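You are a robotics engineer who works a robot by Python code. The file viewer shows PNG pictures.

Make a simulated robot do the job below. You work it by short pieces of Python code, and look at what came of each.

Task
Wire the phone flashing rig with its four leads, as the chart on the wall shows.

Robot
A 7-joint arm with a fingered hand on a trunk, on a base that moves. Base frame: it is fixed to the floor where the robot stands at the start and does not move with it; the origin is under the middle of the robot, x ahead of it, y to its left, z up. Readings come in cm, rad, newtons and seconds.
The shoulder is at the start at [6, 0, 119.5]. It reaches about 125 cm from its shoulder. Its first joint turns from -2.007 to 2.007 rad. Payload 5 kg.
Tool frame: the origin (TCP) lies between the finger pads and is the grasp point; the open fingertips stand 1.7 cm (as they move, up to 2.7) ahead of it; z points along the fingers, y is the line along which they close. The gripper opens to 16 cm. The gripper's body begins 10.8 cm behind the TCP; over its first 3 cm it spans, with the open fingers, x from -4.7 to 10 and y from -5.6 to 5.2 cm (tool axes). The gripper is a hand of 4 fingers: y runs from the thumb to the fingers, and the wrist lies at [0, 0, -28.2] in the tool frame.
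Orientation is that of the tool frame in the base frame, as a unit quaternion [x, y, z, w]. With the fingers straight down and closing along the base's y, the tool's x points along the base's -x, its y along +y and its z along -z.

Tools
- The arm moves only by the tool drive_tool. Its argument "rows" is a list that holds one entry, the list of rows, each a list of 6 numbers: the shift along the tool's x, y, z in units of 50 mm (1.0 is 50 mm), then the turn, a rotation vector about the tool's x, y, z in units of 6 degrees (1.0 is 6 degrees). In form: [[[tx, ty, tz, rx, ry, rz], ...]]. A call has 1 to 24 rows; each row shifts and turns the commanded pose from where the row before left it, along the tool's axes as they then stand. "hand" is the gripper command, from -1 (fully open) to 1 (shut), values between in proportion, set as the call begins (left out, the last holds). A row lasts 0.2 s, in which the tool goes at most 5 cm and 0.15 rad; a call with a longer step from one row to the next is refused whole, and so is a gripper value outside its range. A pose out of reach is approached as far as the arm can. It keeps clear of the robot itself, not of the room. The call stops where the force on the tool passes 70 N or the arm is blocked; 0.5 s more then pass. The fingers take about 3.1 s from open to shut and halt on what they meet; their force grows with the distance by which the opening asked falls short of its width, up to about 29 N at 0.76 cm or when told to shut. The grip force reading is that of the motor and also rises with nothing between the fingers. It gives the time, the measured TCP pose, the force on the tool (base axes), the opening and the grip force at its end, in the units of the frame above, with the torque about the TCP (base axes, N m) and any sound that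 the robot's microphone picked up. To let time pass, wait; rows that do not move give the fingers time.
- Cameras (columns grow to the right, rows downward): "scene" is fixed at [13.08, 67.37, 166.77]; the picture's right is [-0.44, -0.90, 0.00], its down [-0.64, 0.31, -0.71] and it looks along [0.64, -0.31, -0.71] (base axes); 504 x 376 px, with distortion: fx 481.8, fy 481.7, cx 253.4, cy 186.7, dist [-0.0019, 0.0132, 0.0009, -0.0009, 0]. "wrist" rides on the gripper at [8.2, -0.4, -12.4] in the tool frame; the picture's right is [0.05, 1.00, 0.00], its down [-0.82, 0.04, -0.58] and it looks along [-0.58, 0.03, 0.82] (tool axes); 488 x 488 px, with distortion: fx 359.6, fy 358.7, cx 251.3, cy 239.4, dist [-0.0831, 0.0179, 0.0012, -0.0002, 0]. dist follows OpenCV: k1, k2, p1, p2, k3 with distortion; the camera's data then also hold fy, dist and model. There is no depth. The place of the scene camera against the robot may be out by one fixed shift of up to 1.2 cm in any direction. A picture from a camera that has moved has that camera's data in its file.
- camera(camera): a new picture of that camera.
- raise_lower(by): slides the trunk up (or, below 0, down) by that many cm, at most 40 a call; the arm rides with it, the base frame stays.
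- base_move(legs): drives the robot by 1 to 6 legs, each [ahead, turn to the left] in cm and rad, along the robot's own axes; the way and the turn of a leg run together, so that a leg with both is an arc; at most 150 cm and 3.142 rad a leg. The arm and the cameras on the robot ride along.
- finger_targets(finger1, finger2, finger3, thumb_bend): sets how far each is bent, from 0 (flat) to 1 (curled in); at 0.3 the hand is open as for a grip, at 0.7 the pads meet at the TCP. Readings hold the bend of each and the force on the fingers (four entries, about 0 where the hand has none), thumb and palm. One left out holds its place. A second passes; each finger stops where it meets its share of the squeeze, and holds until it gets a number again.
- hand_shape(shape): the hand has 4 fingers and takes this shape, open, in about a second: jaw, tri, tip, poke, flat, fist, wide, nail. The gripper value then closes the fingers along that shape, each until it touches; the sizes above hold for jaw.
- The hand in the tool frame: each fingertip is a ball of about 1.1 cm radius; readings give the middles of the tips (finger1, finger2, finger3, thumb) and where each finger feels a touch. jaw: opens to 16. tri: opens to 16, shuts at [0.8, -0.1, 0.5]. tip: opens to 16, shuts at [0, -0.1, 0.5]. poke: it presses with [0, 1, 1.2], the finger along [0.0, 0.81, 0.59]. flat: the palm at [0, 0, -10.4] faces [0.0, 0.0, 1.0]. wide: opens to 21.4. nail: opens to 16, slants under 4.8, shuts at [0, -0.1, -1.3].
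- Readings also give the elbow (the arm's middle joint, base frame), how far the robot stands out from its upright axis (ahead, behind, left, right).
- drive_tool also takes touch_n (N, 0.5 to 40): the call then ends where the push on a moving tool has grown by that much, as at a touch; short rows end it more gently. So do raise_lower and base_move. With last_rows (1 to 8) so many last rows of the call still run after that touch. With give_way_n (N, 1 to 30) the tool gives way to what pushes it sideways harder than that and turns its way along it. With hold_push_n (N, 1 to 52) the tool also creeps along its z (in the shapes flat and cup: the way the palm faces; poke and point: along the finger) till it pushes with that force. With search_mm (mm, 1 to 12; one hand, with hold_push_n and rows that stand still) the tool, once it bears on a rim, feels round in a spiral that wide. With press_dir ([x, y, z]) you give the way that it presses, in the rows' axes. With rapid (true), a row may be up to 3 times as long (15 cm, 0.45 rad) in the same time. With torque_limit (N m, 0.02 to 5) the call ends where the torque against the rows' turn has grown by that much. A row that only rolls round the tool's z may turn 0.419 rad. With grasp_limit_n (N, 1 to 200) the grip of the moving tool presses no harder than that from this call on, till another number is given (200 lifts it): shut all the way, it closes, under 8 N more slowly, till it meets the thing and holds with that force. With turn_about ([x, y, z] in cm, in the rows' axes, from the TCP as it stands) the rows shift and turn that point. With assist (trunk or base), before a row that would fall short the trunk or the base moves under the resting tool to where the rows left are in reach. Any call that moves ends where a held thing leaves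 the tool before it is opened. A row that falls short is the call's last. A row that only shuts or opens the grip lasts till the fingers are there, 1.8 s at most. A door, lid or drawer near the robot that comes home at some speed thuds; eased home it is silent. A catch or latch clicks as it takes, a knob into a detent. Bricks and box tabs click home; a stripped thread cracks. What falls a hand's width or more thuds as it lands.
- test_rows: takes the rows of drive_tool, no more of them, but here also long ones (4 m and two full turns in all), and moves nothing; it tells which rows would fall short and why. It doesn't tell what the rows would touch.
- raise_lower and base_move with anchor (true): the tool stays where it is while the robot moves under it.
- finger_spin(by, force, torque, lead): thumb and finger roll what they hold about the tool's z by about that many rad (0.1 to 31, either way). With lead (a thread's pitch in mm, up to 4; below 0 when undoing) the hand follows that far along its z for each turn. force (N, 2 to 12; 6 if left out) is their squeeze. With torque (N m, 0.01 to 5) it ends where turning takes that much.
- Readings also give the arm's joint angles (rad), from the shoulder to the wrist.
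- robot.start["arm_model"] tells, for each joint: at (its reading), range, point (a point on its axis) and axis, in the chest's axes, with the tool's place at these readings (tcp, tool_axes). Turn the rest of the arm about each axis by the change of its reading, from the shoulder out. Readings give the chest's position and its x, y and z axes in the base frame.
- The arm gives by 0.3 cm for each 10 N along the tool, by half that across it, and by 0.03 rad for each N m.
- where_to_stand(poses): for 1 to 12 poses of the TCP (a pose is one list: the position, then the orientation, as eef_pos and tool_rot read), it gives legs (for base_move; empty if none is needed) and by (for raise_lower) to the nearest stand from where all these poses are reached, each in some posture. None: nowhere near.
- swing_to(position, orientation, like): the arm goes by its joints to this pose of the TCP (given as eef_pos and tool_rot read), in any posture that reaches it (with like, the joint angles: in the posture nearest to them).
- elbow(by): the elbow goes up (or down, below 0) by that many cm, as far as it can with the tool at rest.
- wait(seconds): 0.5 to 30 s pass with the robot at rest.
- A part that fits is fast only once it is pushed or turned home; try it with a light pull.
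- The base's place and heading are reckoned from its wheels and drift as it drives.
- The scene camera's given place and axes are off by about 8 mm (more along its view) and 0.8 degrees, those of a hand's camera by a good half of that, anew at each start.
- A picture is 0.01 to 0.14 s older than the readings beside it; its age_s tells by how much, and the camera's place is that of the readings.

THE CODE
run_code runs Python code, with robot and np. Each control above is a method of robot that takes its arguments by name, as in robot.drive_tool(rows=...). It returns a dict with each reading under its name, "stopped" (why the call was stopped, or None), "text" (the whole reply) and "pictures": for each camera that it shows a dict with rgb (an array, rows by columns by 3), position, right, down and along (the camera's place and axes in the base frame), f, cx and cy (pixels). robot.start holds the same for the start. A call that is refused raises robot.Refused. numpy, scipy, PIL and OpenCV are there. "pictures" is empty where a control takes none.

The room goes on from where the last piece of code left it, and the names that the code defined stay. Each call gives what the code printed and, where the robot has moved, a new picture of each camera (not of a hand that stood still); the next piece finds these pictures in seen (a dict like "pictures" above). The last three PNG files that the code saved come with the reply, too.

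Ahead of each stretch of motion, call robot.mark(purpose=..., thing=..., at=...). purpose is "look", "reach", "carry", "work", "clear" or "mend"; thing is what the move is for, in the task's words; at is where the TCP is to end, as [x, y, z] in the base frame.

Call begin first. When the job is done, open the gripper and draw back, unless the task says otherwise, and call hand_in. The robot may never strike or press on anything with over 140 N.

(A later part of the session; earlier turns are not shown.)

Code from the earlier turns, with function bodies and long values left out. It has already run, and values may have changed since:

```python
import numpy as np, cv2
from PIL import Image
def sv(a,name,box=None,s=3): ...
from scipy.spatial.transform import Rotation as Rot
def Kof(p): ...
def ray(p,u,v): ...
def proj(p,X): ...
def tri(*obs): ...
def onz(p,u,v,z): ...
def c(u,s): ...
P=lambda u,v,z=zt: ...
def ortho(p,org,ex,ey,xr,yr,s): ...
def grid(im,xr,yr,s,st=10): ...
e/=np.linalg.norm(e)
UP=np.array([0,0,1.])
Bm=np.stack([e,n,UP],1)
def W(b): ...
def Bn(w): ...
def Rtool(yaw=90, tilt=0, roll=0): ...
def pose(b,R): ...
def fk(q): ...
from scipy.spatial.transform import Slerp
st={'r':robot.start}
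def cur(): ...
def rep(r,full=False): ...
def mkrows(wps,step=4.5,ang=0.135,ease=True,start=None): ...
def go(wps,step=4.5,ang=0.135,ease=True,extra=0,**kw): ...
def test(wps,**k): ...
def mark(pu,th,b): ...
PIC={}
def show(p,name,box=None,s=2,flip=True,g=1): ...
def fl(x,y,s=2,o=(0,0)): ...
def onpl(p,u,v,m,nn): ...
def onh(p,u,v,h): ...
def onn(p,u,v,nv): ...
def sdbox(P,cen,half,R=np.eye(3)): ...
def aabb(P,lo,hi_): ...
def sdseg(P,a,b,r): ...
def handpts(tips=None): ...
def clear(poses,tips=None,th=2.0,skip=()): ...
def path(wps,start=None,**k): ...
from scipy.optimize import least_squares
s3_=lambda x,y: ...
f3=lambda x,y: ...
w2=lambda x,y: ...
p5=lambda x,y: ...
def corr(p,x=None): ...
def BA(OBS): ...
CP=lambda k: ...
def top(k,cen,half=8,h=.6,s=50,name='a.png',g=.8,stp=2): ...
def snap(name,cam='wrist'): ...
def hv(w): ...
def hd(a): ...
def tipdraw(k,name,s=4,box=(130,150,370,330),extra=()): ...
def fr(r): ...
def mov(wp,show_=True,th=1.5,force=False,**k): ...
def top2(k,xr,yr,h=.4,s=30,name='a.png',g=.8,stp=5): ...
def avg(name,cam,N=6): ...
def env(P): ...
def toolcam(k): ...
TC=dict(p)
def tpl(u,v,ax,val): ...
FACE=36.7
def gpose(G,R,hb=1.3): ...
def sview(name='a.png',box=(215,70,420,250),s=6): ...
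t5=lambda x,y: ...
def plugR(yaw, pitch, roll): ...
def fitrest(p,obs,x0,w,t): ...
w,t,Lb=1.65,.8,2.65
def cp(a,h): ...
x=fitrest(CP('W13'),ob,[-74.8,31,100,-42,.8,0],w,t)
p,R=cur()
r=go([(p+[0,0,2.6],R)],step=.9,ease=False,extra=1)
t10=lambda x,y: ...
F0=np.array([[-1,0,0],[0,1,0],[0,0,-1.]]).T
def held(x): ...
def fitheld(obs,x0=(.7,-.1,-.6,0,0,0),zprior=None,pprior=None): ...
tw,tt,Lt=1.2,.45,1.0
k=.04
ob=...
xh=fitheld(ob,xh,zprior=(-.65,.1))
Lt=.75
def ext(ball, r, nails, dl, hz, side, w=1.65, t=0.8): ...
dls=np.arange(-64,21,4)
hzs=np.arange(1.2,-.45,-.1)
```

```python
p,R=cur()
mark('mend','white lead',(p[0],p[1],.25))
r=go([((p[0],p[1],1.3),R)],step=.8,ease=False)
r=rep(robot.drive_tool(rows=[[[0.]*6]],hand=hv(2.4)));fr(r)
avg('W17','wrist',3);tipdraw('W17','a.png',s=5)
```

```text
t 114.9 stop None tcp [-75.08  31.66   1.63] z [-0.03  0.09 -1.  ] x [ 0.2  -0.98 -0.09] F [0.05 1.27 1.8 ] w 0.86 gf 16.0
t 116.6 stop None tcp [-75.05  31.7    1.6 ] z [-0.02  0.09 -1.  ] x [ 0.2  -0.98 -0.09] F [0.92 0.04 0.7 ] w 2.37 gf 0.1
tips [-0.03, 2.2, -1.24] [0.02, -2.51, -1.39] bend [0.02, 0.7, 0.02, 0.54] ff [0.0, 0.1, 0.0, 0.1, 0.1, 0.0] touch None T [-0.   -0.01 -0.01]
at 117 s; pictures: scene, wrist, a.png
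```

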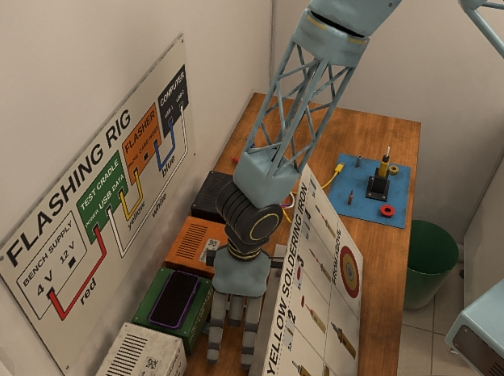

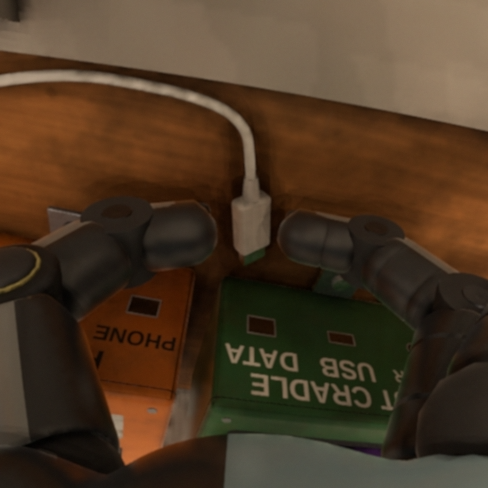

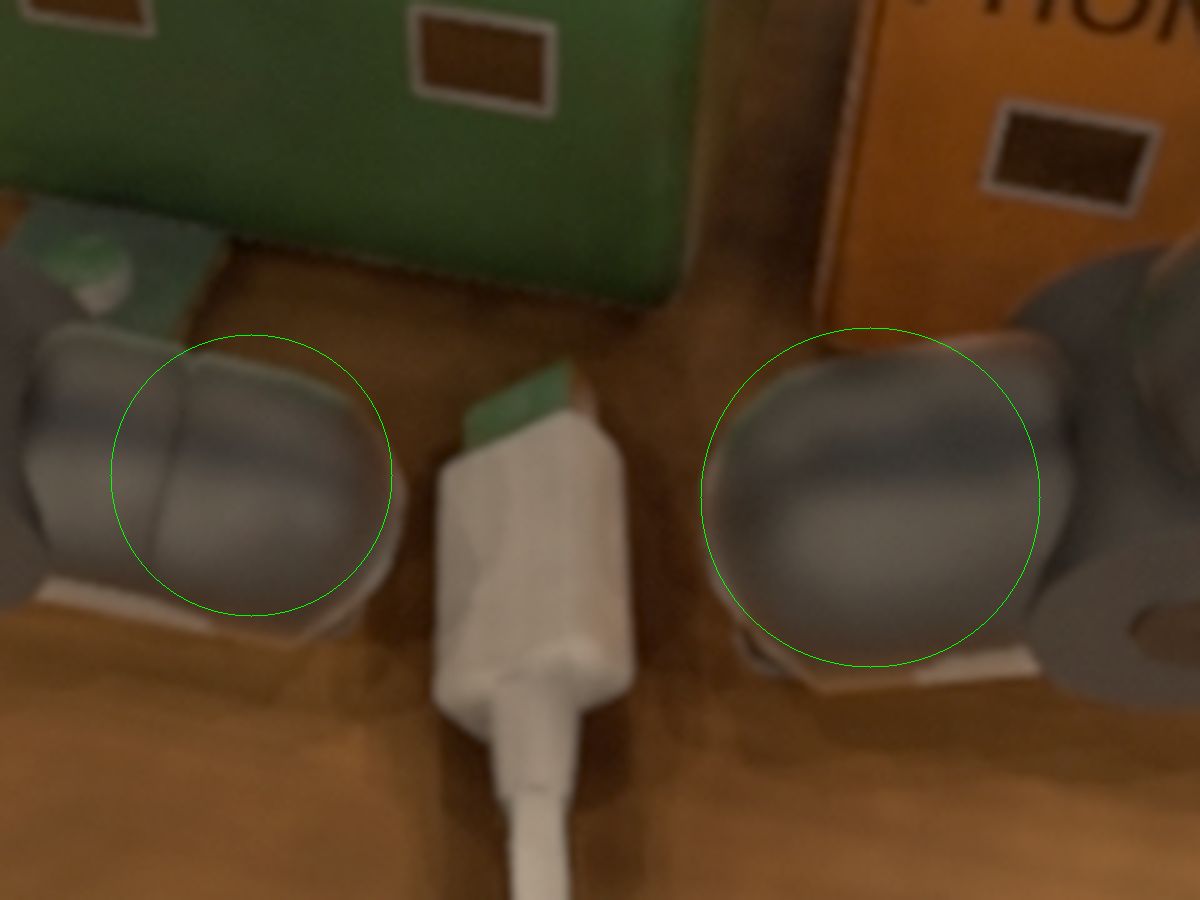

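```python
ob=[((0,-w/2+k,t/2-k),t5(573,655)),((0,-w/2+k,-t/2+k),t5(634,692)),((0,w/2-k,t/2-k),t5(434,700)),((0,w/2-k,-t/2+k),t5(480,740)),((Lb,-w/2+k,t/2-k),t5(570,408)),((Lb,-w/2+k,-t/2+k),t5(621,455)),((Lb,w/2-k,t/2-k),t5(440,468))]
x=fitrest(CP('W17'),ob,[-74.8,31,100,-42,.8,0],w,t)
G=np.array([x[0],x[1],0])+hd(x[2])*.7;Rg=Rtool(x[2],5,.5);tgt=gpose(G,Rg);tgt[2]=.27
r=go([(tgt,Rg)],step=.5,ease=False,extra=1);fr(r)
```

```text
fit [-74.96  31.07 104.25 -35.51   0.79   0.42] rms 1.0873905018756331
t 117.8 stop None tcp [-75.35  31.84   0.02] z [-0.03  0.08 -1.  ] x [ 0.25 -0.97 -0.09] F [-0.91  0.25  0.2 ] w 2.41 gf 0.0
tips [-0.03, 2.2, -1.24] [0.02, -2.51, -1.39] bend [0.02, 0.7, 0.02, 0.54] ff [0.6, 0.1, 0.0, 0.0, 0.3, 0.0] touch [[3.23, 12.48, -0.51], None, None, None] T [-0.03  0.06  0.03]
at 118 s; pictures: scene, wrist
```

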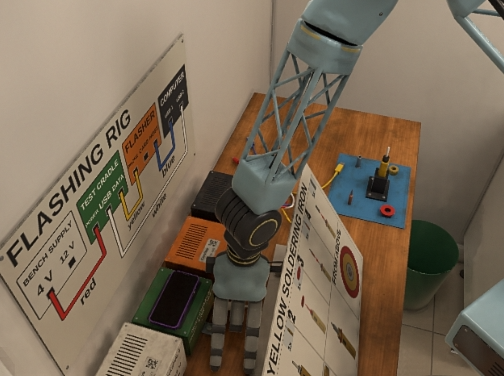

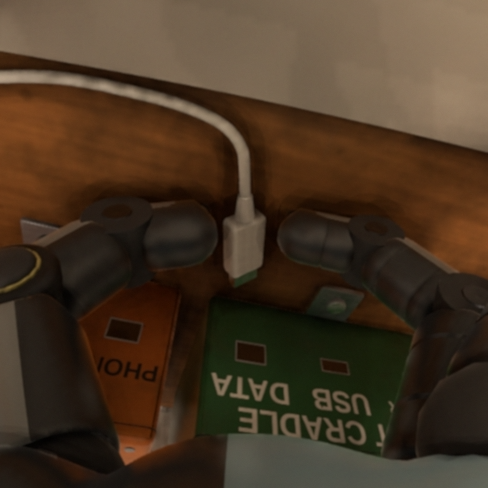

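```python
def nudge(d,n_=1,extra=0,**kw):
    p,R=cur();row=[float(v) for v in np.r_[R.T@(Bm@np.array(d,float))/5/n_,0,0,0]]
    return rep(robot.drive_tool(rows=[[row]*n_+[[0.]*6]*extra],**kw))
r=nudge([.06,0,.36],extra=1)
if .2<cur()[0][2]<.42:
    r=rep(robot.drive_tool(rows=[[[0.]*6]*2],hand=1,grasp_limit_n=20));fr(r)
    mark('carry','white lead',(-81,33,3))
    r=nudge([0,0,2.5],3,extra=1);fr(r)
    avg('W18','wrist',5);show(PIC['W18'],'a.png',(195,190,295,310),10,g=.65)
```

```text
t 118.3 stop None tcp [-75.3   31.91   0.36] z [-0.03  0.08 -1.  ] x [ 0.25 -0.97 -0.09] F [-0.68  0.73 -0.5 ] w 2.41 gf 0.0
t 119.8 stop None tcp [-75.34  31.91   0.41] z [-0.03  0.08 -1.  ] x [ 0.25 -0.97 -0.09] F [-0.63  0.24  2.3 ] w 0.94 gf 8.4
tips [-0.06, 1.42, -1.21] [0.07, -1.84, -1.47] bend [0.09, 0.73, 0.1, 0.58] ff [1.8, 5.5, 0.0, 0.1, 4.7, 0.1] touch [[3.4, 11.66, -0.12], [-0.3, 0.74, -0.21], None, [0.01, -0.85, -0.74]] T [-0.08  0.19 -0.09]
t 121.2 stop None tcp [-75.12  31.85   2.93] z [-0.03  0.08 -1.  ] x [ 0.25 -0.97 -0.09] F [-0.63  0.1   0.4 ] w 0.71 gf 20.0
tips [0.04, 1.44, -1.04] [-0.04, -1.7, -1.53] bend [0.22, 0.73, 0.22, 0.59] ff [0.1, 16.2, 0.0, 0.0, 14.0, 0.1] touch [None, [-0.14, 0.7, -0.07], None, [-0.04, -0.79, -0.74]] T [ 0.02 -0.01  0.01]
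at 121 s; pictures: scene, wrist, a.png
```

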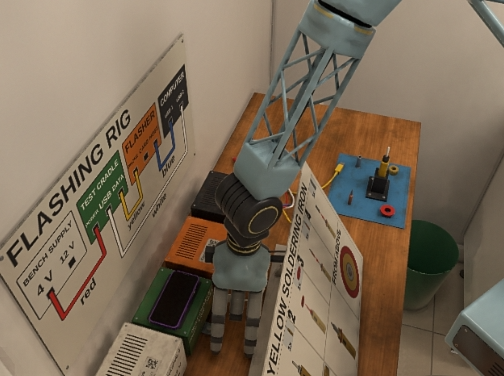

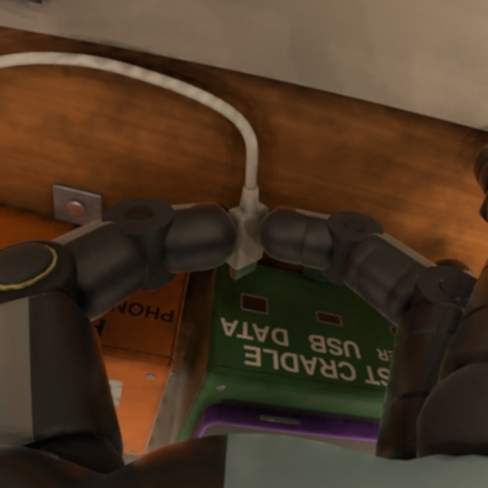

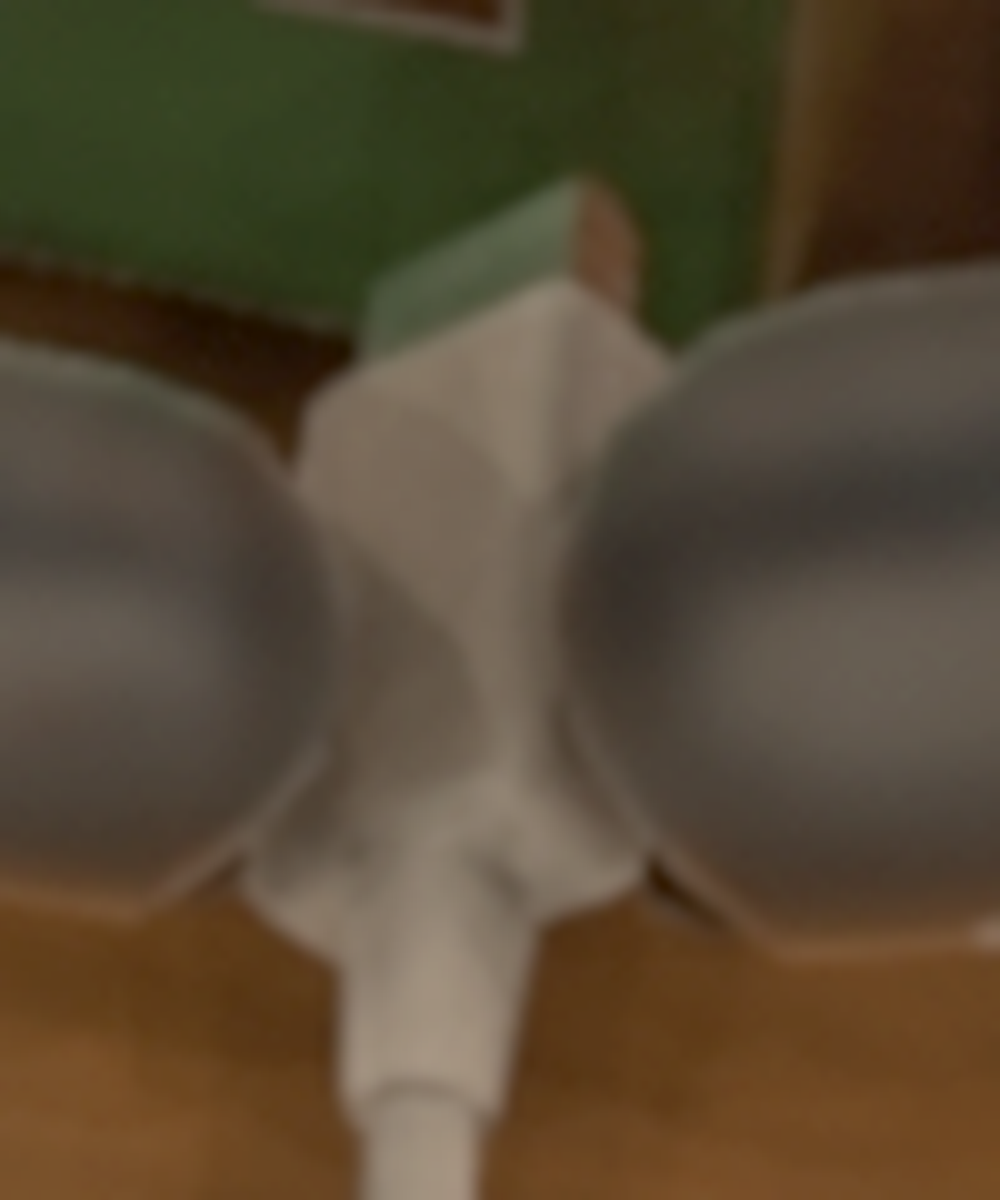

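```python
ob=[((0,-w/2+k,t/2-k),t10(505,790)),((0,-w/2+k,-t/2+k),t10(648,875)),((0,w/2-k,t/2-k),t10(240,880)),((Lb,-w/2+k,t/2-k),t10(565,275)),((Lb,w/2-k,t/2-k),t10(305,405)),
((Lb+Lt,-tw/2,tt/2),t10(585,175)),((Lb+Lt,-tw/2,-tt/2),t10(642,240)),((Lb+Lt,tw/2,tt/2),t10(372,295))]
xh=fitheld(ob,(.7,-.1,-.6,0,0,-40));xh=fitheld(ob,xh,zprior=(-.35,.1))
def handpts(tips=None):
    tips=np.array(st['r']['fingertips'] if tips is None else tips,float);S=[]
    def seg(nm,a,b,r0,r1,N=6):
        for u in np.linspace(0,1,N): S.append((nm,*(np.array(a)*(1-u)+np.array(b)*u),r0+(r1-r0)*u))
    for nm,tp in (('f1',tips[0]),('f3',tips[2])): seg(nm,tp,(tp[0],4.6,-10.4),1.1,1.35,12)
    f,h=tips[1],tips[3]
    if f[2]<-.5:
        d=f+[0,2.35,-.55];pp=np.array([0,5.2+.45*f[1],-5.1]);dt=h+[0,-2.2,-.7];pt=np.array([0,-5.6+.45*h[1],-5.25])
    else:
        d=f+[0,1.7,-1.8];pp=np.array([0,4.3+.5*f[1],-4.6]);dt=h+[0,-1.5,-1.8];pt=np.array([0,-4.4+.5*h[1],-4.7])
    seg('f2',f,d,1.1,1.15);seg('f2',d,pp,1.15,1.3);seg('f2',pp,(0,4.6,-10.4),1.3,1.35)
    seg('th',h,dt,1.22,1.25);seg('th',dt,pt,1.25,1.5);seg('th',pt,(0,-4.3,-10.4),1.5,1.5)
    for x in np.linspace(-4.2,4.2,5):
        for y in np.linspace(-3.8,3.8,5):
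            for z in(-11.2,-15.8): S.append(('palm',x,y,z,.8))
    S+=[('cam',9,-.4,-14.2,1.7),('cam',6.5,-.4,-14.2,.8),('cam',8,-.4,-16,.6),('blk',-5.6,0,-14,1.5),('neck',0,0,-18,3.3),('neck',0,0,-21,3.5),('neck',0,0,-24,3.7),('wrist',0,0,-28.2,5.2)]
    return [s[0] for s in S],np.array([s[1:] for s in S],float)
def forearm(p=None,R=None,el=None):
    if p is None: p,R=cur()
    el=Bn(st['r']['elbow']) if el is None else el;wv=p-28.2*(Bm.T@R)[:,2];d=(el-wv)/np.linalg.norm(el-wv)
    P=wv+np.outer(np.arange(5,40,1.),d);return round(float(env(P)['board'].min()-6),1),wv,el
def tcp_for(xh,tip,yaw=90,pitch=0,roll=0,L=None):
    o,Rp=held(xh);L=Lb+Lt if L is None else L
    Rb=plugR(yaw,pitch,roll)@Rp.T;return np.array(tip,float)-Rb@(o+Rp@[L,0,0]),Bm@Rb
SOCK={'USB':np.array([-80.92,FACE,3.0])}
TP=np.array(st['r']['fingertips']);TP[0]=[3,12.3,-1.4];TP[2]=[-3,12.3,-1.4]
for gap in (1.,0,-.75):
  for rl in (0,-2):
    ps_=tcp_for(xh,SOCK['USB']-[0,gap,0],roll=rl);print(gap,rl,ps_[0],clear([ps_],TP,th=2.5),forearm(*ps_))
print(st['r']['joint angles'],forearm())
```

```text
held [  0.48  -0.01   0.11  -3.08  -0.89 -42.27] sd [0.09 0.01 0.15 0.33 0.8  0.94] rms 0.8883752338002439
held [  0.69  -0.01  -0.21  -3.18  -2.27 -42.46] sd [0.06 0.01 0.09 0.32 0.59 0.9 ] rms 0.9540768010126721
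1.0 0 [-81.07  32.99   2.9 ] {'supply': (1.71, 'f3', 0), 'cradle': (2.15, 'th', 0), 'flasher': (0.78, 'palm', 0), 'table': (0.67, 'th', 0)} (0.0, array([-62.05,  31.88,  23.69]), array([-60.5 ,  11.08,  71.22]))
1.0 -2 [-81.07  32.99   2.9 ] {'supply': (1.46, 'f3', 0), 'cradle': (2.15, 'th', 0), 'flasher': (1.13, 'palm', 0), 'table': (0.82, 'th', 0)} (0.3, array([-62.79,  31.88,  24.34]), array([-60.5 ,  11.08,  71.22]))
0 0 [-81.07  33.99   2.9 ] {'supply': (1.34, 'f3', 0), 'cradle': (1.15, 'th', 0), 'flasher': (0.78, 'palm', 0), 'table': (0.67, 'th', 0)} (0.9, array([-62.05,  32.88,  23.69]), array([-60.5 ,  11.08,  71.22]))
0 -2 [-81.07  33.99   2.9 ] {'supply': (1.05, 'f3', 0), 'cradle': (1.16, 'th', 0), 'flasher': (1.06, 'th', 0), 'table': (0.82, 'th', 0)} (1.1, array([-62.79,  32.88,  24.34]), array([-60.5 ,  11.08,  71.22]))
-0.75 0 [-81.07  34.74   2.9 ] {'supply': (1.3, 'f3', 0), 'cradle': (0.41, 'th', 0), 'flasher': (0.31, 'th', 0), 'table': (0.67, 'th', 0)} (1.4, array([-62.05,  33.63,  23.69]), array([-60.5 ,  11.08,  71.22]))
-0.75 -2 [-81.07  34.74   2.9 ] {'supply': (1.01, 'f3', 0), 'cradle': (0.41, 'th', 0), 'flasher': (0.31, 'th', 0), 'table': (0.82, 'th', 0)} (1.8, array([-62.79,  33.63,  24.34]), array([-60.5 ,  11.08,  71.22]))
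[-0.319, 0.813, 0.473, 2.077, -0.951, 0.377, -0.944] (4.3, array([-74.29,  29.49,  31.02]), array([-60.5 ,  11.08,  71.22]))
at 121 s; pictures: none, as the robot has not moved
```

```python
r=rep(robot.finger_targets(finger3=0));fr(r)
p1,R1=tcp_for(xh,SOCK['USB']+[0,-1.1,1.5],roll=-1)
p,R=cur();Rm=Slerp([0,1],Rot.from_matrix([R,R1]))(.5).as_matrix()
wp=[((-78,32.4,4.6),Rm),(p1,R1)]
print(clear(path(wp,step=1.5,ang=.08),TP))
```

```text
t 122.2 stop None tcp [-75.12  31.85   2.92] z [-0.03  0.08 -1.  ] x [ 0.25 -0.97 -0.09] F [-0.36 -0.2   0.7 ] w 10.42 gf 16.6
tips [0.04, 1.44, -1.04] [-0.04, -1.7, -1.53] bend [0.25, 0.73, 0.04, 0.59] ff [0.1, 17.9, 0.1, 0.1, 15.4, 0.0] touch [None, [-0.02, 0.67, -0.1], None, [-0.03, -0.81, -0.7]] T [-0.01  0.02  0.01]
{}
at 122 s; pictures: scene, wrist
```

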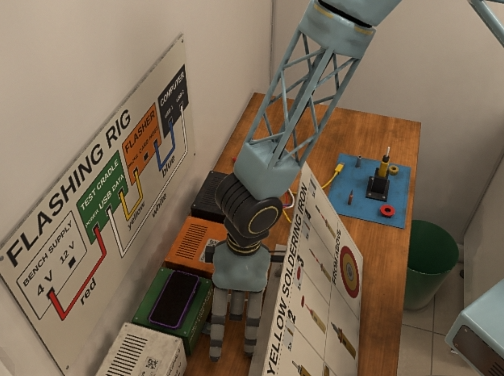

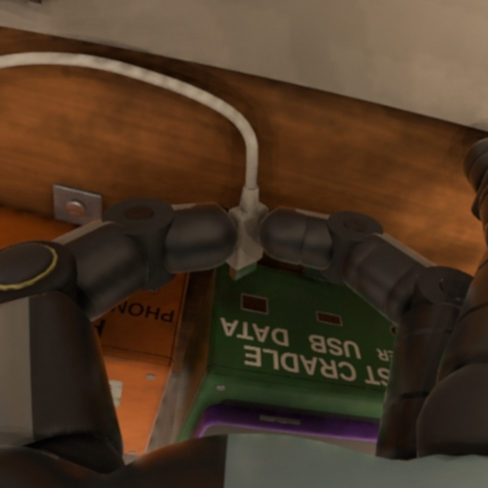

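```python
R7=Slerp([0,1],Rot.from_matrix([R,R1]))(.72).as_matrix()
r=go([((-78,32.4,4.4),Rm),((-79.6,32.8,4.6),R7)],step=1.5,ang=.08);print(r['joint angles'],forearm())
sview(box=(170,60,400,376),s=4)
```

```text
t 124.4 stop None tcp [-79.69  32.84   4.61] z [-0.5   0.04 -0.86] x [ 0.07 -0.99 -0.08] F [-0.26  0.72 -0.7 ] w 10.41 gf 17.1
[0.159, 1.112, 0.922, 2.002, -0.651, 0.463, -1.307] (2.0, array([-65.45,  31.84,  28.93]), array([-40.26,   7.43,  59.33]))
at 124 s; pictures: scene, wrist, a.png
```

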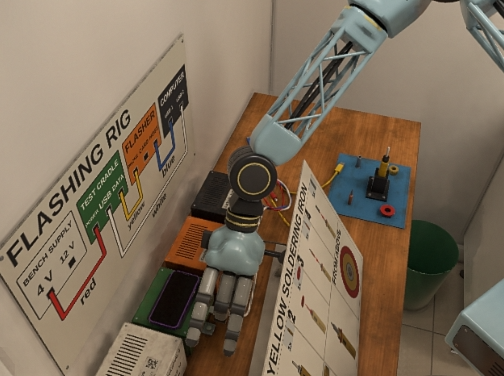

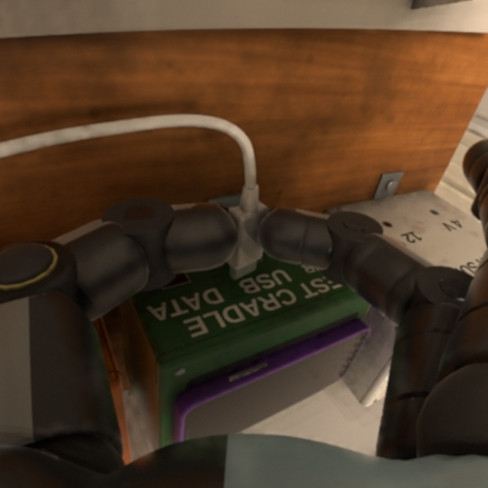

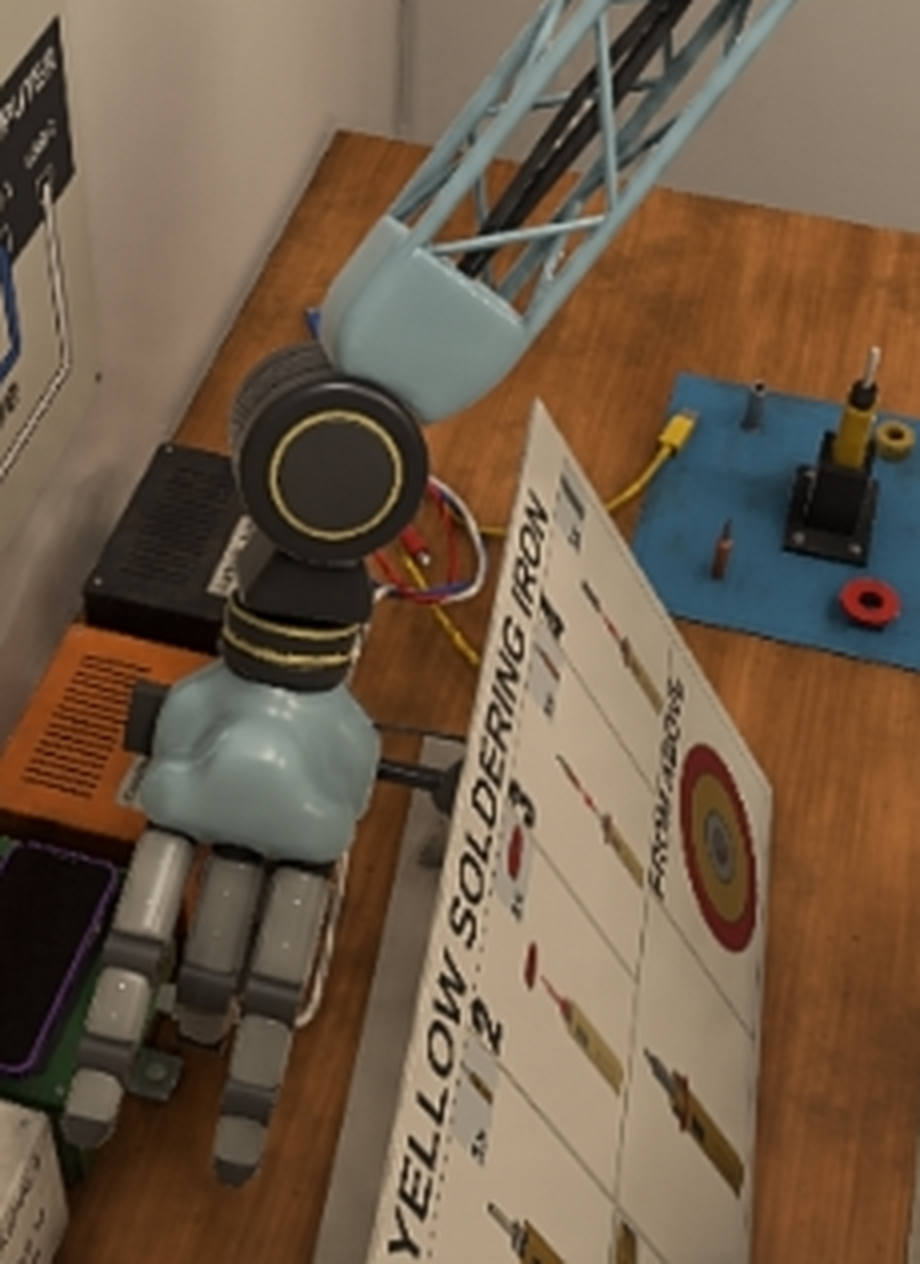

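```python
def chest():
    r=st['r'];return np.array(r['chest position'],float),np.array(r['chest axes']).T
def fkb(q,dz=0):
    cp_,cR=chest();t_,R_,J=fk(q);f=lambda x:Bn(cp_+[0,0,dz]+cR@x)
    return f(t_),cR@R_,f(J[3]),f(J[5])
def jac(q,dz):
    p0,R0,_,_=fkb(q,dz);J=np.zeros((6,7))
    for i in range(7):
        d=np.zeros(7);d[i]=1e-4;p1,R1,_,_=fkb(q+d,dz);J[:3,i]=(p1-p0)/1e-4/30;J[3:,i]=Rot.from_matrix(R1@R0.T).as_rotvec()/1e-4
    return J,p0,R0
def iktrack(q,poses,dz=0):
    q=np.array(q,float)
    for p,R in poses:
        for _ in range(3):
            J,p0,R0=jac(q,dz);er=np.r_[(p-p0)/30,Rot.from_matrix(R@R0.T).as_rotvec()];q=q+J.T@np.linalg.solve(J@J.T+1e-4*np.eye(6),er)
    return q
qn=np.array(st['r']['joint angles']);print(fkb(qn)[0],fkb(qn)[2])
pf,Rf=tcp_for(xh,SOCK['USB']+[0,-.8,0],roll=-1)
def swivel(q,dz,da):
    q=np.array(q,float);p,R=cur()
    for _ in range(int(abs(da)/.03)):
        J=jac(q,dz)[0];nv=np.linalg.svd(J)[2][-1];nv*=np.sign(fkb(q+1e-3*nv,dz)[2][0]-fkb(q,dz)[2][0])*-1
        q=iktrack(q+.03*nv*np.sign(da),[(p,R)],dz)
    return q
for dz,da in ((0,0),(0,.6),(0,1.2),(15,0),(25,0),(20,.6)):
    q=qn.copy()
    for z in np.linspace(0,dz,6): q=iktrack(q,[cur()],z)
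    q=swivel(q,dz,da);e0=fkb(q,dz)[2]
    q=iktrack(q,path([(pf,Rf)],step=1.5,ang=.08)[::2]+[(pf,Rf)],dz);e1=fkb(q,dz)[2]
    print(dz,da,e0,e1,q,forearm(pf,Rf,e1)[0])
```

```text
[-79.68  32.71   4.61] [-40.4    7.54  59.36]
0 0 [-40.5    7.59  59.44] [-34.99   5.99  50.62] [ 0.26  1.3   1.    1.96 -0.6   0.48 -1.41] -2.0
0 0.6 [-45.68   9.01  63.98] [-39.05   8.08  55.93] [ 0.17  1.18  0.86  1.96 -0.2   0.42 -1.75] -1.2
0 1.2 [-50.74  10.15  67.06] [-43.69   9.96  60.07] [ 0.06  1.08  0.7   1.96  0.23  0.42 -2.12] -0.5
15 0 [-41.6   12.81  63.71] [-35.78   8.67  53.74] [ 0.2   1.53  0.87  1.8  -0.71  0.42 -1.48] -1.3
25 0 [-42.5   14.54  65.19] [-37.17   8.76  54.99] [ 0.18  1.71  0.83  1.65 -0.76  0.42 -1.56] -1.2
20 0.6 [-45.49  15.81  67.47] [-39.18  11.89  58.55] [ 0.1   1.53  0.73  1.73 -0.34  0.34 -1.84] -0.5
at 124 s; pictures: none, as the robot has not moved
```

```python
for dz,da in ((0,1.8),(0,2.4),(0,3.0),(20,1.2),(20,1.8),(20,2.4),(20,3.0)):
    q=qn.copy()
    for z in np.linspace(0,dz,4): q=iktrack(q,[cur()],z)
    q=swivel(q,dz,da);e0=fkb(q,dz)[2];q1=q.copy()
    q=iktrack(q,path([(pf,Rf)],step=1.5,ang=.08)[::2]+[(pf,Rf)],dz);e1=fkb(q,dz)[2]
    print(dz,da,e0,q1,e1,q,forearm(pf,Rf,e1)[0])
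```

```text
0 1.8 [-56.75  11.26  69.44] [-0.24  0.85  0.39  2.    0.59  0.44 -2.37] [-50.03  12.    63.81] [-0.1   0.99  0.5   1.96  0.66  0.5  -2.47] 0.0
0 2.4 [-64.77  12.44  70.92] [-0.47  0.81  0.1   2.    0.94  0.58 -2.65] [-59.45  14.3   66.62] [-0.35  0.92  0.19  1.96  1.03  0.67 -2.75] 0.4
0 3.0 [-74.72  13.45  70.36] [-0.77  0.83 -0.25  2.    1.21  0.78 -2.83] [-70.56  16.13  66.67] [-0.66  0.91 -0.18  1.96  1.29  0.91 -2.9 ] 0.7
20 1.2 [-48.44  17.15  69.37] [-0.13  1.3   0.51  1.82  0.1   0.22 -2.12] [-42.3   14.34  61.71] [ 0.01  1.46  0.62  1.73  0.1   0.33 -2.2 ] 0.0
20 1.8 [-51.88  18.45  71.08] [-0.21  1.26  0.41  1.82  0.54  0.25 -2.5 ] [-46.35  16.78  64.61] [-0.09  1.39  0.49  1.73  0.54  0.37 -2.56] 0.5
20 2.4 [-57.39  20.05  72.93] [-0.34  1.22  0.25  1.82  0.97  0.35 -2.85] [-52.92  19.66  67.55] [-0.25  1.33  0.3   1.73  0.97  0.49 -2.88] 0.9
20 3.0 [-67.26  21.74  74.04] [-0.57  1.19 -0.02  1.82  1.33  0.56 -3.07] [-63.08  22.36  69.24] [-0.49  1.29  0.03  1.73  1.32  0.72 -3.06] 1.4
at 124 s; pictures: none, as the robot has not moved
```

```python
r=rep(robot.elbow(by=12));print(r['joint angles'],forearm())
pf,Rf=tcp_for(xh,SOCK['USB']+[0,-.8,.35],roll=-1.5,pitch=-1)
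q=iktrack(r['joint angles'],path([(pf,Rf)],step=1.5,ang=.08)[::2]+[(pf,Rf)]);e1=fkb(q)[2];print(e1,q,forearm(pf,Rf,e1)[0],clear(path([(pf,Rf)],step=1,ang=.05),TP))
```

```text
t 127.7 stop None tcp [-79.65  32.81   4.54] z [-0.51  0.04 -0.86] x [ 0.07 -0.99 -0.08] F [ 1.04 -0.68 -0.7 ] w 10.38 gf 17.2
[-0.438, 0.815, 0.145, 2.0, 0.901, 0.557, -2.628] (3.4, array([-65.36,  31.8 ,  28.83]), array([-63.42,  12.45,  70.84]))
[-58.87  13.98  66.84] [-0.33  0.91  0.22  1.95  0.97  0.66 -2.69] 1.0 {'flasher': (1.37, 'palm', 15), 'supply': (1.66, 'f3', 15), 'table': (1.18, 'th', 15), 'cradle': (1.96, 'th', 15)}
at 128 s; pictures: scene, wrist
```

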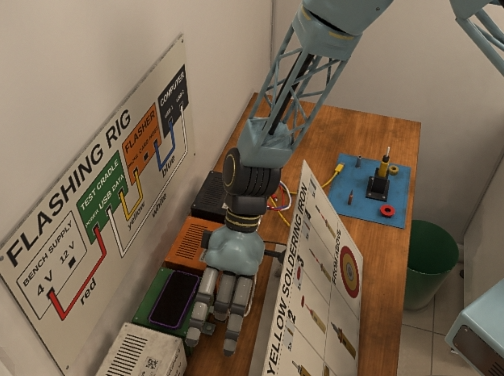

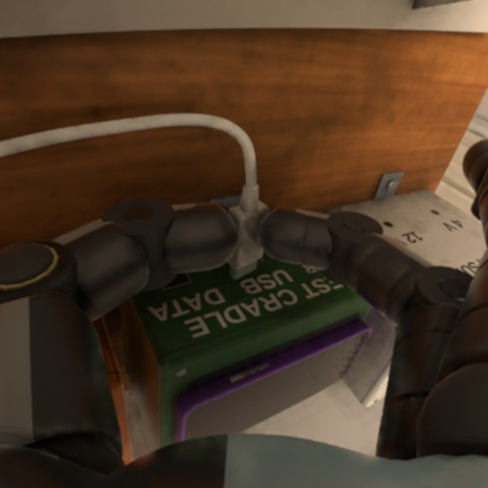

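```python
pf,Rf=tcp_for(xh,SOCK['USB']+[0,-.8,.05],roll=-1.5,pitch=-1)
r=go([(pf,Rf)],step=.6,ang=.05,touch_n=5,extra=1);fr(r);print(r['joint angles'],forearm())
def ov(kk,xh,sock,dims,name='a.png',box=(195,170,305,290),s=9,g=.65):
    p=CP(kk);a=(255*(p['rgb']/255.)**g).astype(np.uint8)[::-1,::-1]
    im=np.array(Image.fromarray(np.ascontiguousarray(a)).crop(box).resize(((box[2]-box[0])*s,(box[3]-box[1])*s),Image.LANCZOS));raw=im.copy()
    def px(cam,X): u=487-proj(cam,X);return np.round((u-box[:2]+.5)*s-.5).astype(np.int32)
    w_,t_,Lb_,tw_,tt_,Lt_,sw,sh=dims;o,R=held(xh)
    for L_,a_,b_ in ((Lb_+Lt_,tw_,tt_),(Lb_,w_,t_),(0,w_,t_)):
        cv2.polylines(im,[px(TC,[o+R@[L_,i*a_/2,j*b_/2] for i,j in((1,1),(-1,1),(-1,-1),(1,-1))])],True,(255,255,0),1)
    cv2.polylines(im,[px(p,[W(sock+[i*sw/2,0,j*sh/2]) for i,j in((1,1),(-1,1),(-1,-1),(1,-1))])],True,(0,255,255),1)
    Image.fromarray(np.hstack([raw,im])).save(name)
DU=(1.65,.8,2.65,1.2,.45,.75,1.29,.57)
avg('W19','wrist',5);ov('W19',xh,SOCK['USB'],DU,s=8)
```

```text
t 129.2 stop None tcp [-80.88  33.17   2.91] z [-0.65  0.02 -0.76] x [ 0.02 -1.   -0.05] F [0.61 1.11 0.  ] w 10.38 gf 16.9
tips [0.04, 1.44, -1.04] [-0.04, -1.7, -1.53] bend [0.25, 0.73, 0.03, 0.87] ff [0.0, 18.1, 0.0, 0.1, 16.6, 0.0] touch [None, [-0.09, 0.68, -0.11], None, [-0.03, -0.76, -0.71]] T [-0.02  0.01  0.  ]
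[-0.344, 0.918, 0.202, 1.946, 0.981, 0.67, -2.7] (0.9, array([-62.46,  32.5 ,  24.24]), array([-59.3 ,  14.51,  66.55]))
at 129 s; pictures: scene, wrist, a.png
```

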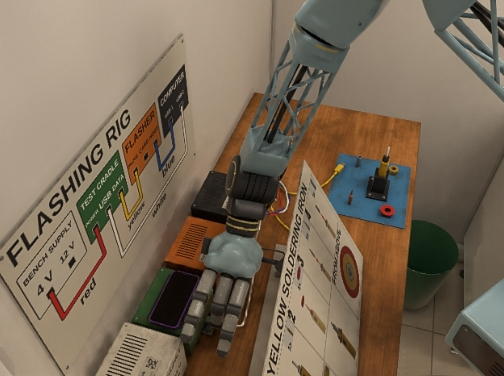

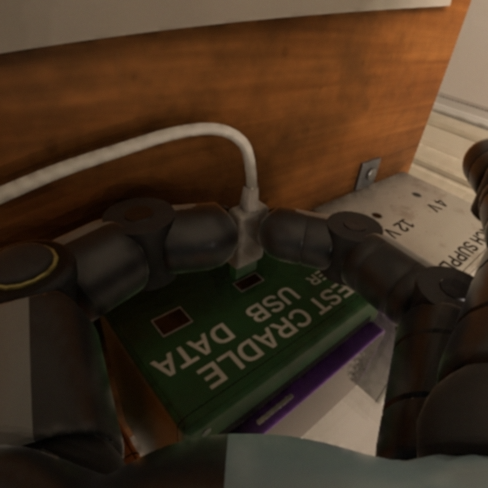

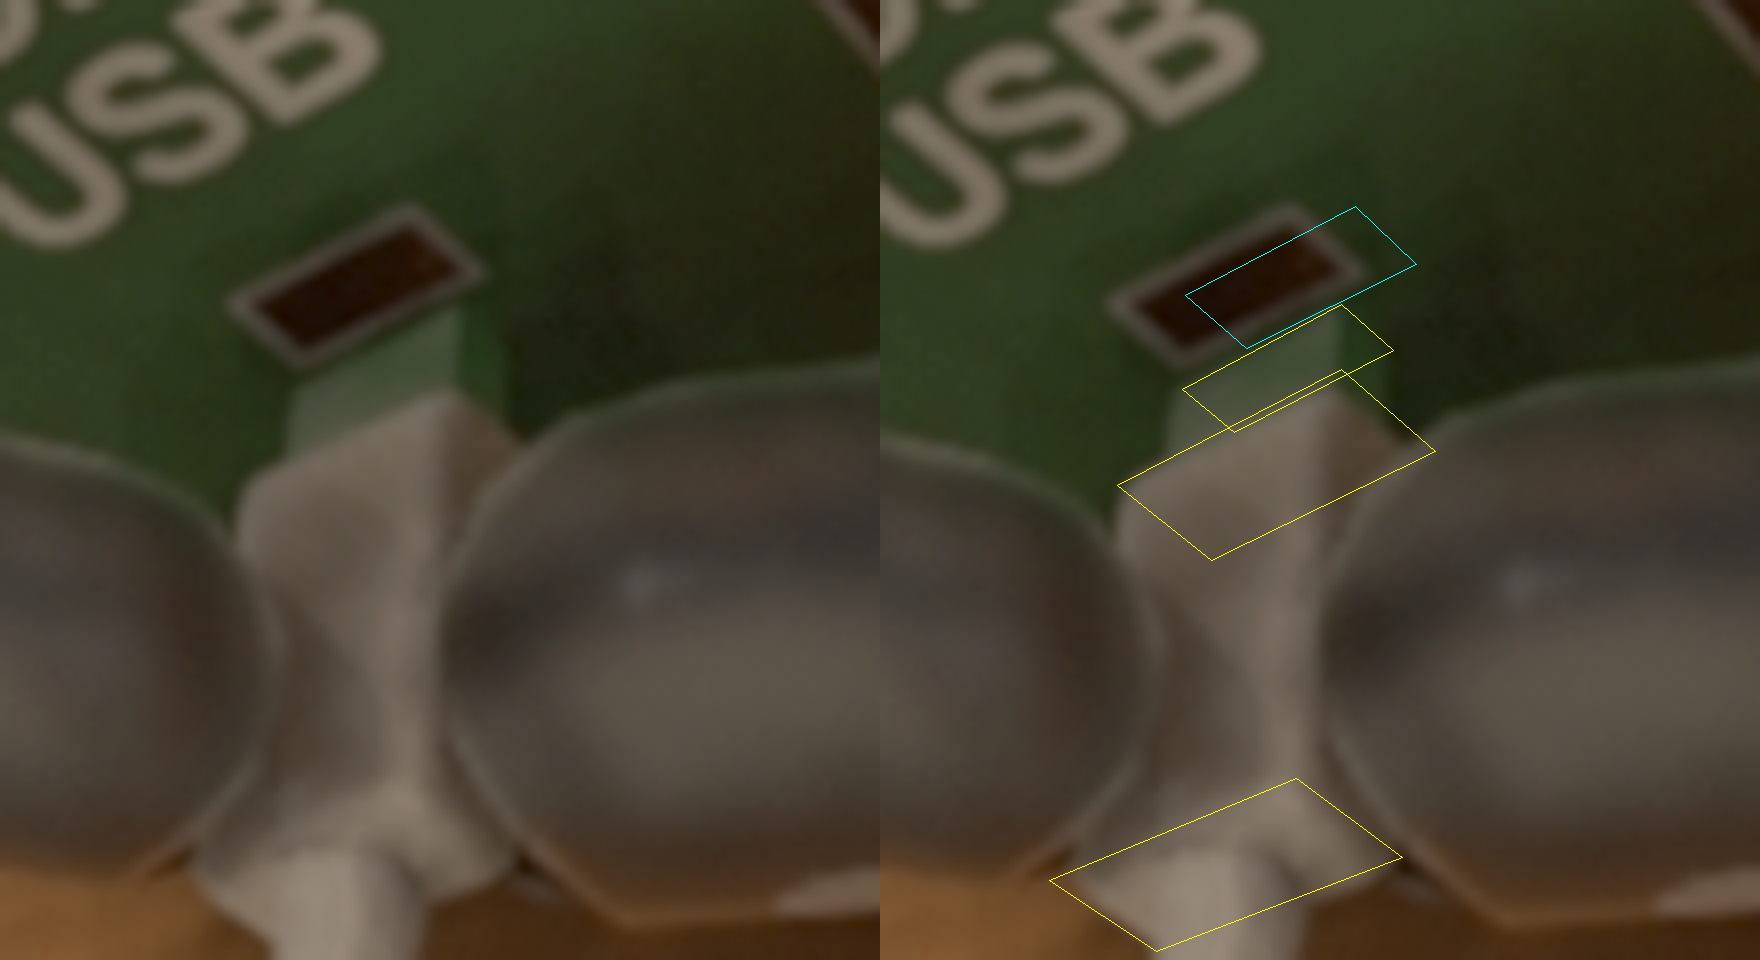

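```python
def rectify(kk,cen,nv,hw=1.5,s=100,g=.65):
    im=ortho(CP(kk),W((cen[0],nv,cen[2])),e,UP,(-hw,hw),(-hw*.7,hw*.7),s);return (255*(im/255.)**g).astype(np.uint8)
def findslot(kk,cen,sw,sh,rnd=False,rim=.1):
    # centre of the grey rim, found by template on the rectified face; returns the pixel
    s=100;im=ortho(CP(kk),W((cen[0],cen[1],cen[2])),e,UP,(-1.6,1.6),(-1.3,1.3),s).astype(np.float32)
    b=im[...,2]+.3*im[...,1]
    H,Wd=int((sh+.7)*s),int((sw+.7)*s);yy,xx=np.mgrid[:H,:Wd];x=(xx-(Wd-1)/2)/s;y=(yy-(H-1)/2)/s
    d=np.hypot(x,y)-sw/2 if rnd else np.maximum(abs(x)-sw/2,abs(y)-sh/2)
    T_=cv2.GaussianBlur(((d>0)&(d<rim)).astype(np.float32)-.3*(d<0),(0,0),3).astype(np.float32)
    m=cv2.matchTemplate(b,T_,cv2.TM_CCOEFF_NORMED);j,i=np.unravel_index(m.argmax(),m.shape)
    X=np.array([cen[0]-1.6+(i+(Wd-1)/2)/s,cen[1],cen[2]+1.3-(j+(H-1)/2)/s]);return X,proj(CP(kk),W(X))[0],float(m.max())
for nm,cen,sw,sh in (('USB',SOCK['USB'],1.29,.57),('DATA',np.array([-76.8,FACE,3.]),1.26,.9)):
    ob_=[]
    for kk in ('W6','W7','W9','W13','W17','W18','W19'):
        X,uv,m=findslot(kk,cen,sw,sh);print(nm,kk,X,round(m,2));ob_.append((CP(kk),*uv))
    X,er=tri(*ob_);print(Bn(X),er)
p,R=cur();o,Rp=held(xh);print('tip',p+Bm.T@R@(o+Rp@[Lb+Lt,0,0]))
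```

```text
USB W6 [-80.91  36.7    3.1 ] 0.89
USB W7 [-81.09  36.7    3.06] 0.9
USB W9 [-81.05  36.7    3.11] 0.88
USB W13 [-81.04  36.7    2.98] 0.9
USB W17 [-81.07  36.7    2.9 ] 0.91
USB W18 [-81.07  36.7    3.07] 0.89
USB W19 [-81.29  36.7    3.16] 0.69
[-80.64  36.     3.57] [0.08, 0.05, 0.03, 0.14, 0.12, 0.08, 0.16]
DATA W6 [-76.77  36.7    3.08] 0.92
DATA W7 [-76.95  36.7    3.05] 0.93
DATA W9 [-76.89  36.7    3.1 ] 0.94
DATA W13 [-76.9   36.7    2.97] 0.93
DATA W17 [-76.9   36.7    2.88] 0.93
DATA W18 [-76.94  36.7    3.05] 0.9
DATA W19 [-77.15  36.7    3.14] 0.9
[-76.71  35.97   3.58] [0.09, 0.05, 0.05, 0.13, 0.13, 0.08, 0.19]
tip [-80.74  35.88   2.96]
at 129 s; pictures: none, as the robot has not moved
```

```python
mark('work','white lead',cur()[0]+[-.5,1.6,.2])
r=nudge([-.5,.25,.22],2)
r=nudge([0,1.0,0],6,touch_n=2.5);fr(r)
avg('W20','wrist',5);ov('W20',xh,SOCK['USB'],DU,s=8)
```

```text
t 130.1 stop None tcp [-81.62  33.42   3.32] z [-0.65  0.02 -0.76] x [ 0.02 -1.   -0.05] F [ 0.71 -0.03  0.  ] w 10.38 gf 17.6
t 131.8 stop stopped in row 5: the force on the tool changed by as much as was asked; the commanded pose now lies on the row's line, as far along as the tool got tcp [-81.58  33.77   3.15] z [-0.65  0.02 -0.76] x [ 0.02 -1.   -0.05] F [ 0.15  0.14 -0.4 ] w 10.38 gf 17.5
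tips [0.04, 1.44, -1.04] [-0.04, -1.7, -1.53] bend [0.25, 0.73, 0.03, 0.87] ff [0.0, 18.7, 0.1, 0.1, 16.9, 0.0] touch [None, [-0.12, 0.69, -0.17], None, [0.05, -0.82, -0.64]] T [0.03 0.01 0.04]
at 132 s; pictures: scene, wrist, a.png
```

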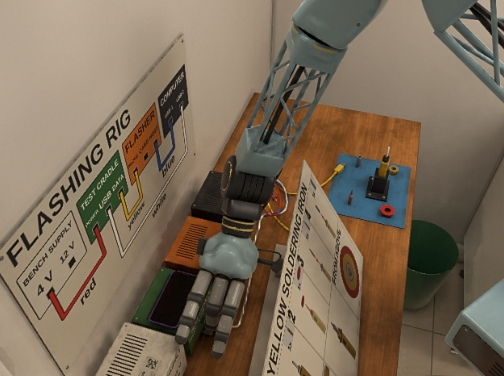

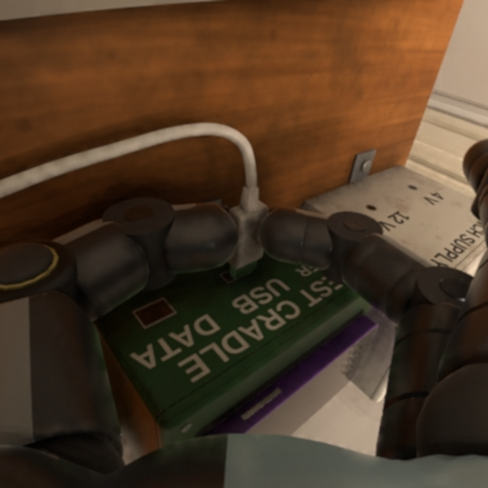

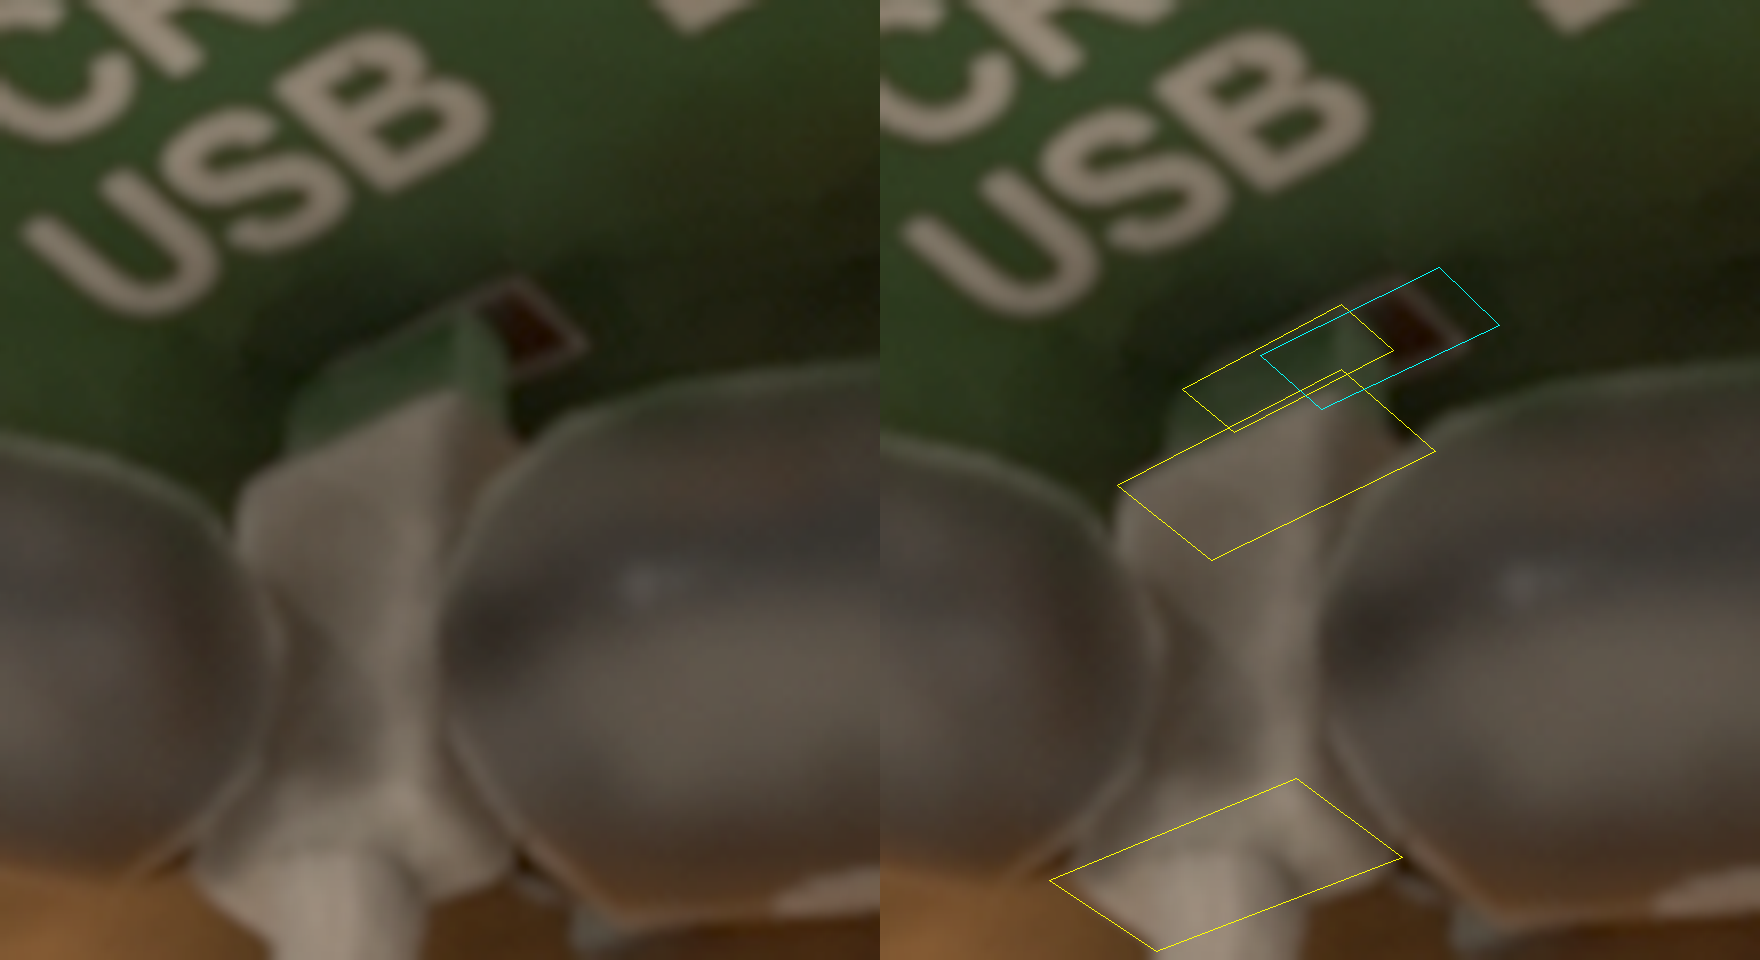

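```python
r=nudge([.33,-.08,-.1],1,extra=1)
avg('W21','wrist',4);ov('W21',xh,SOCK['USB'],DU,s=8)
```

```text
t 132.4 stop None tcp [-81.32  33.71   3.3 ] z [-0.65  0.02 -0.76] x [ 0.02 -1.   -0.05] F [ 0.08  0.35 -0.2 ] w 10.38 gf 17.5
at 132 s; pictures: scene, wrist, a.png
```

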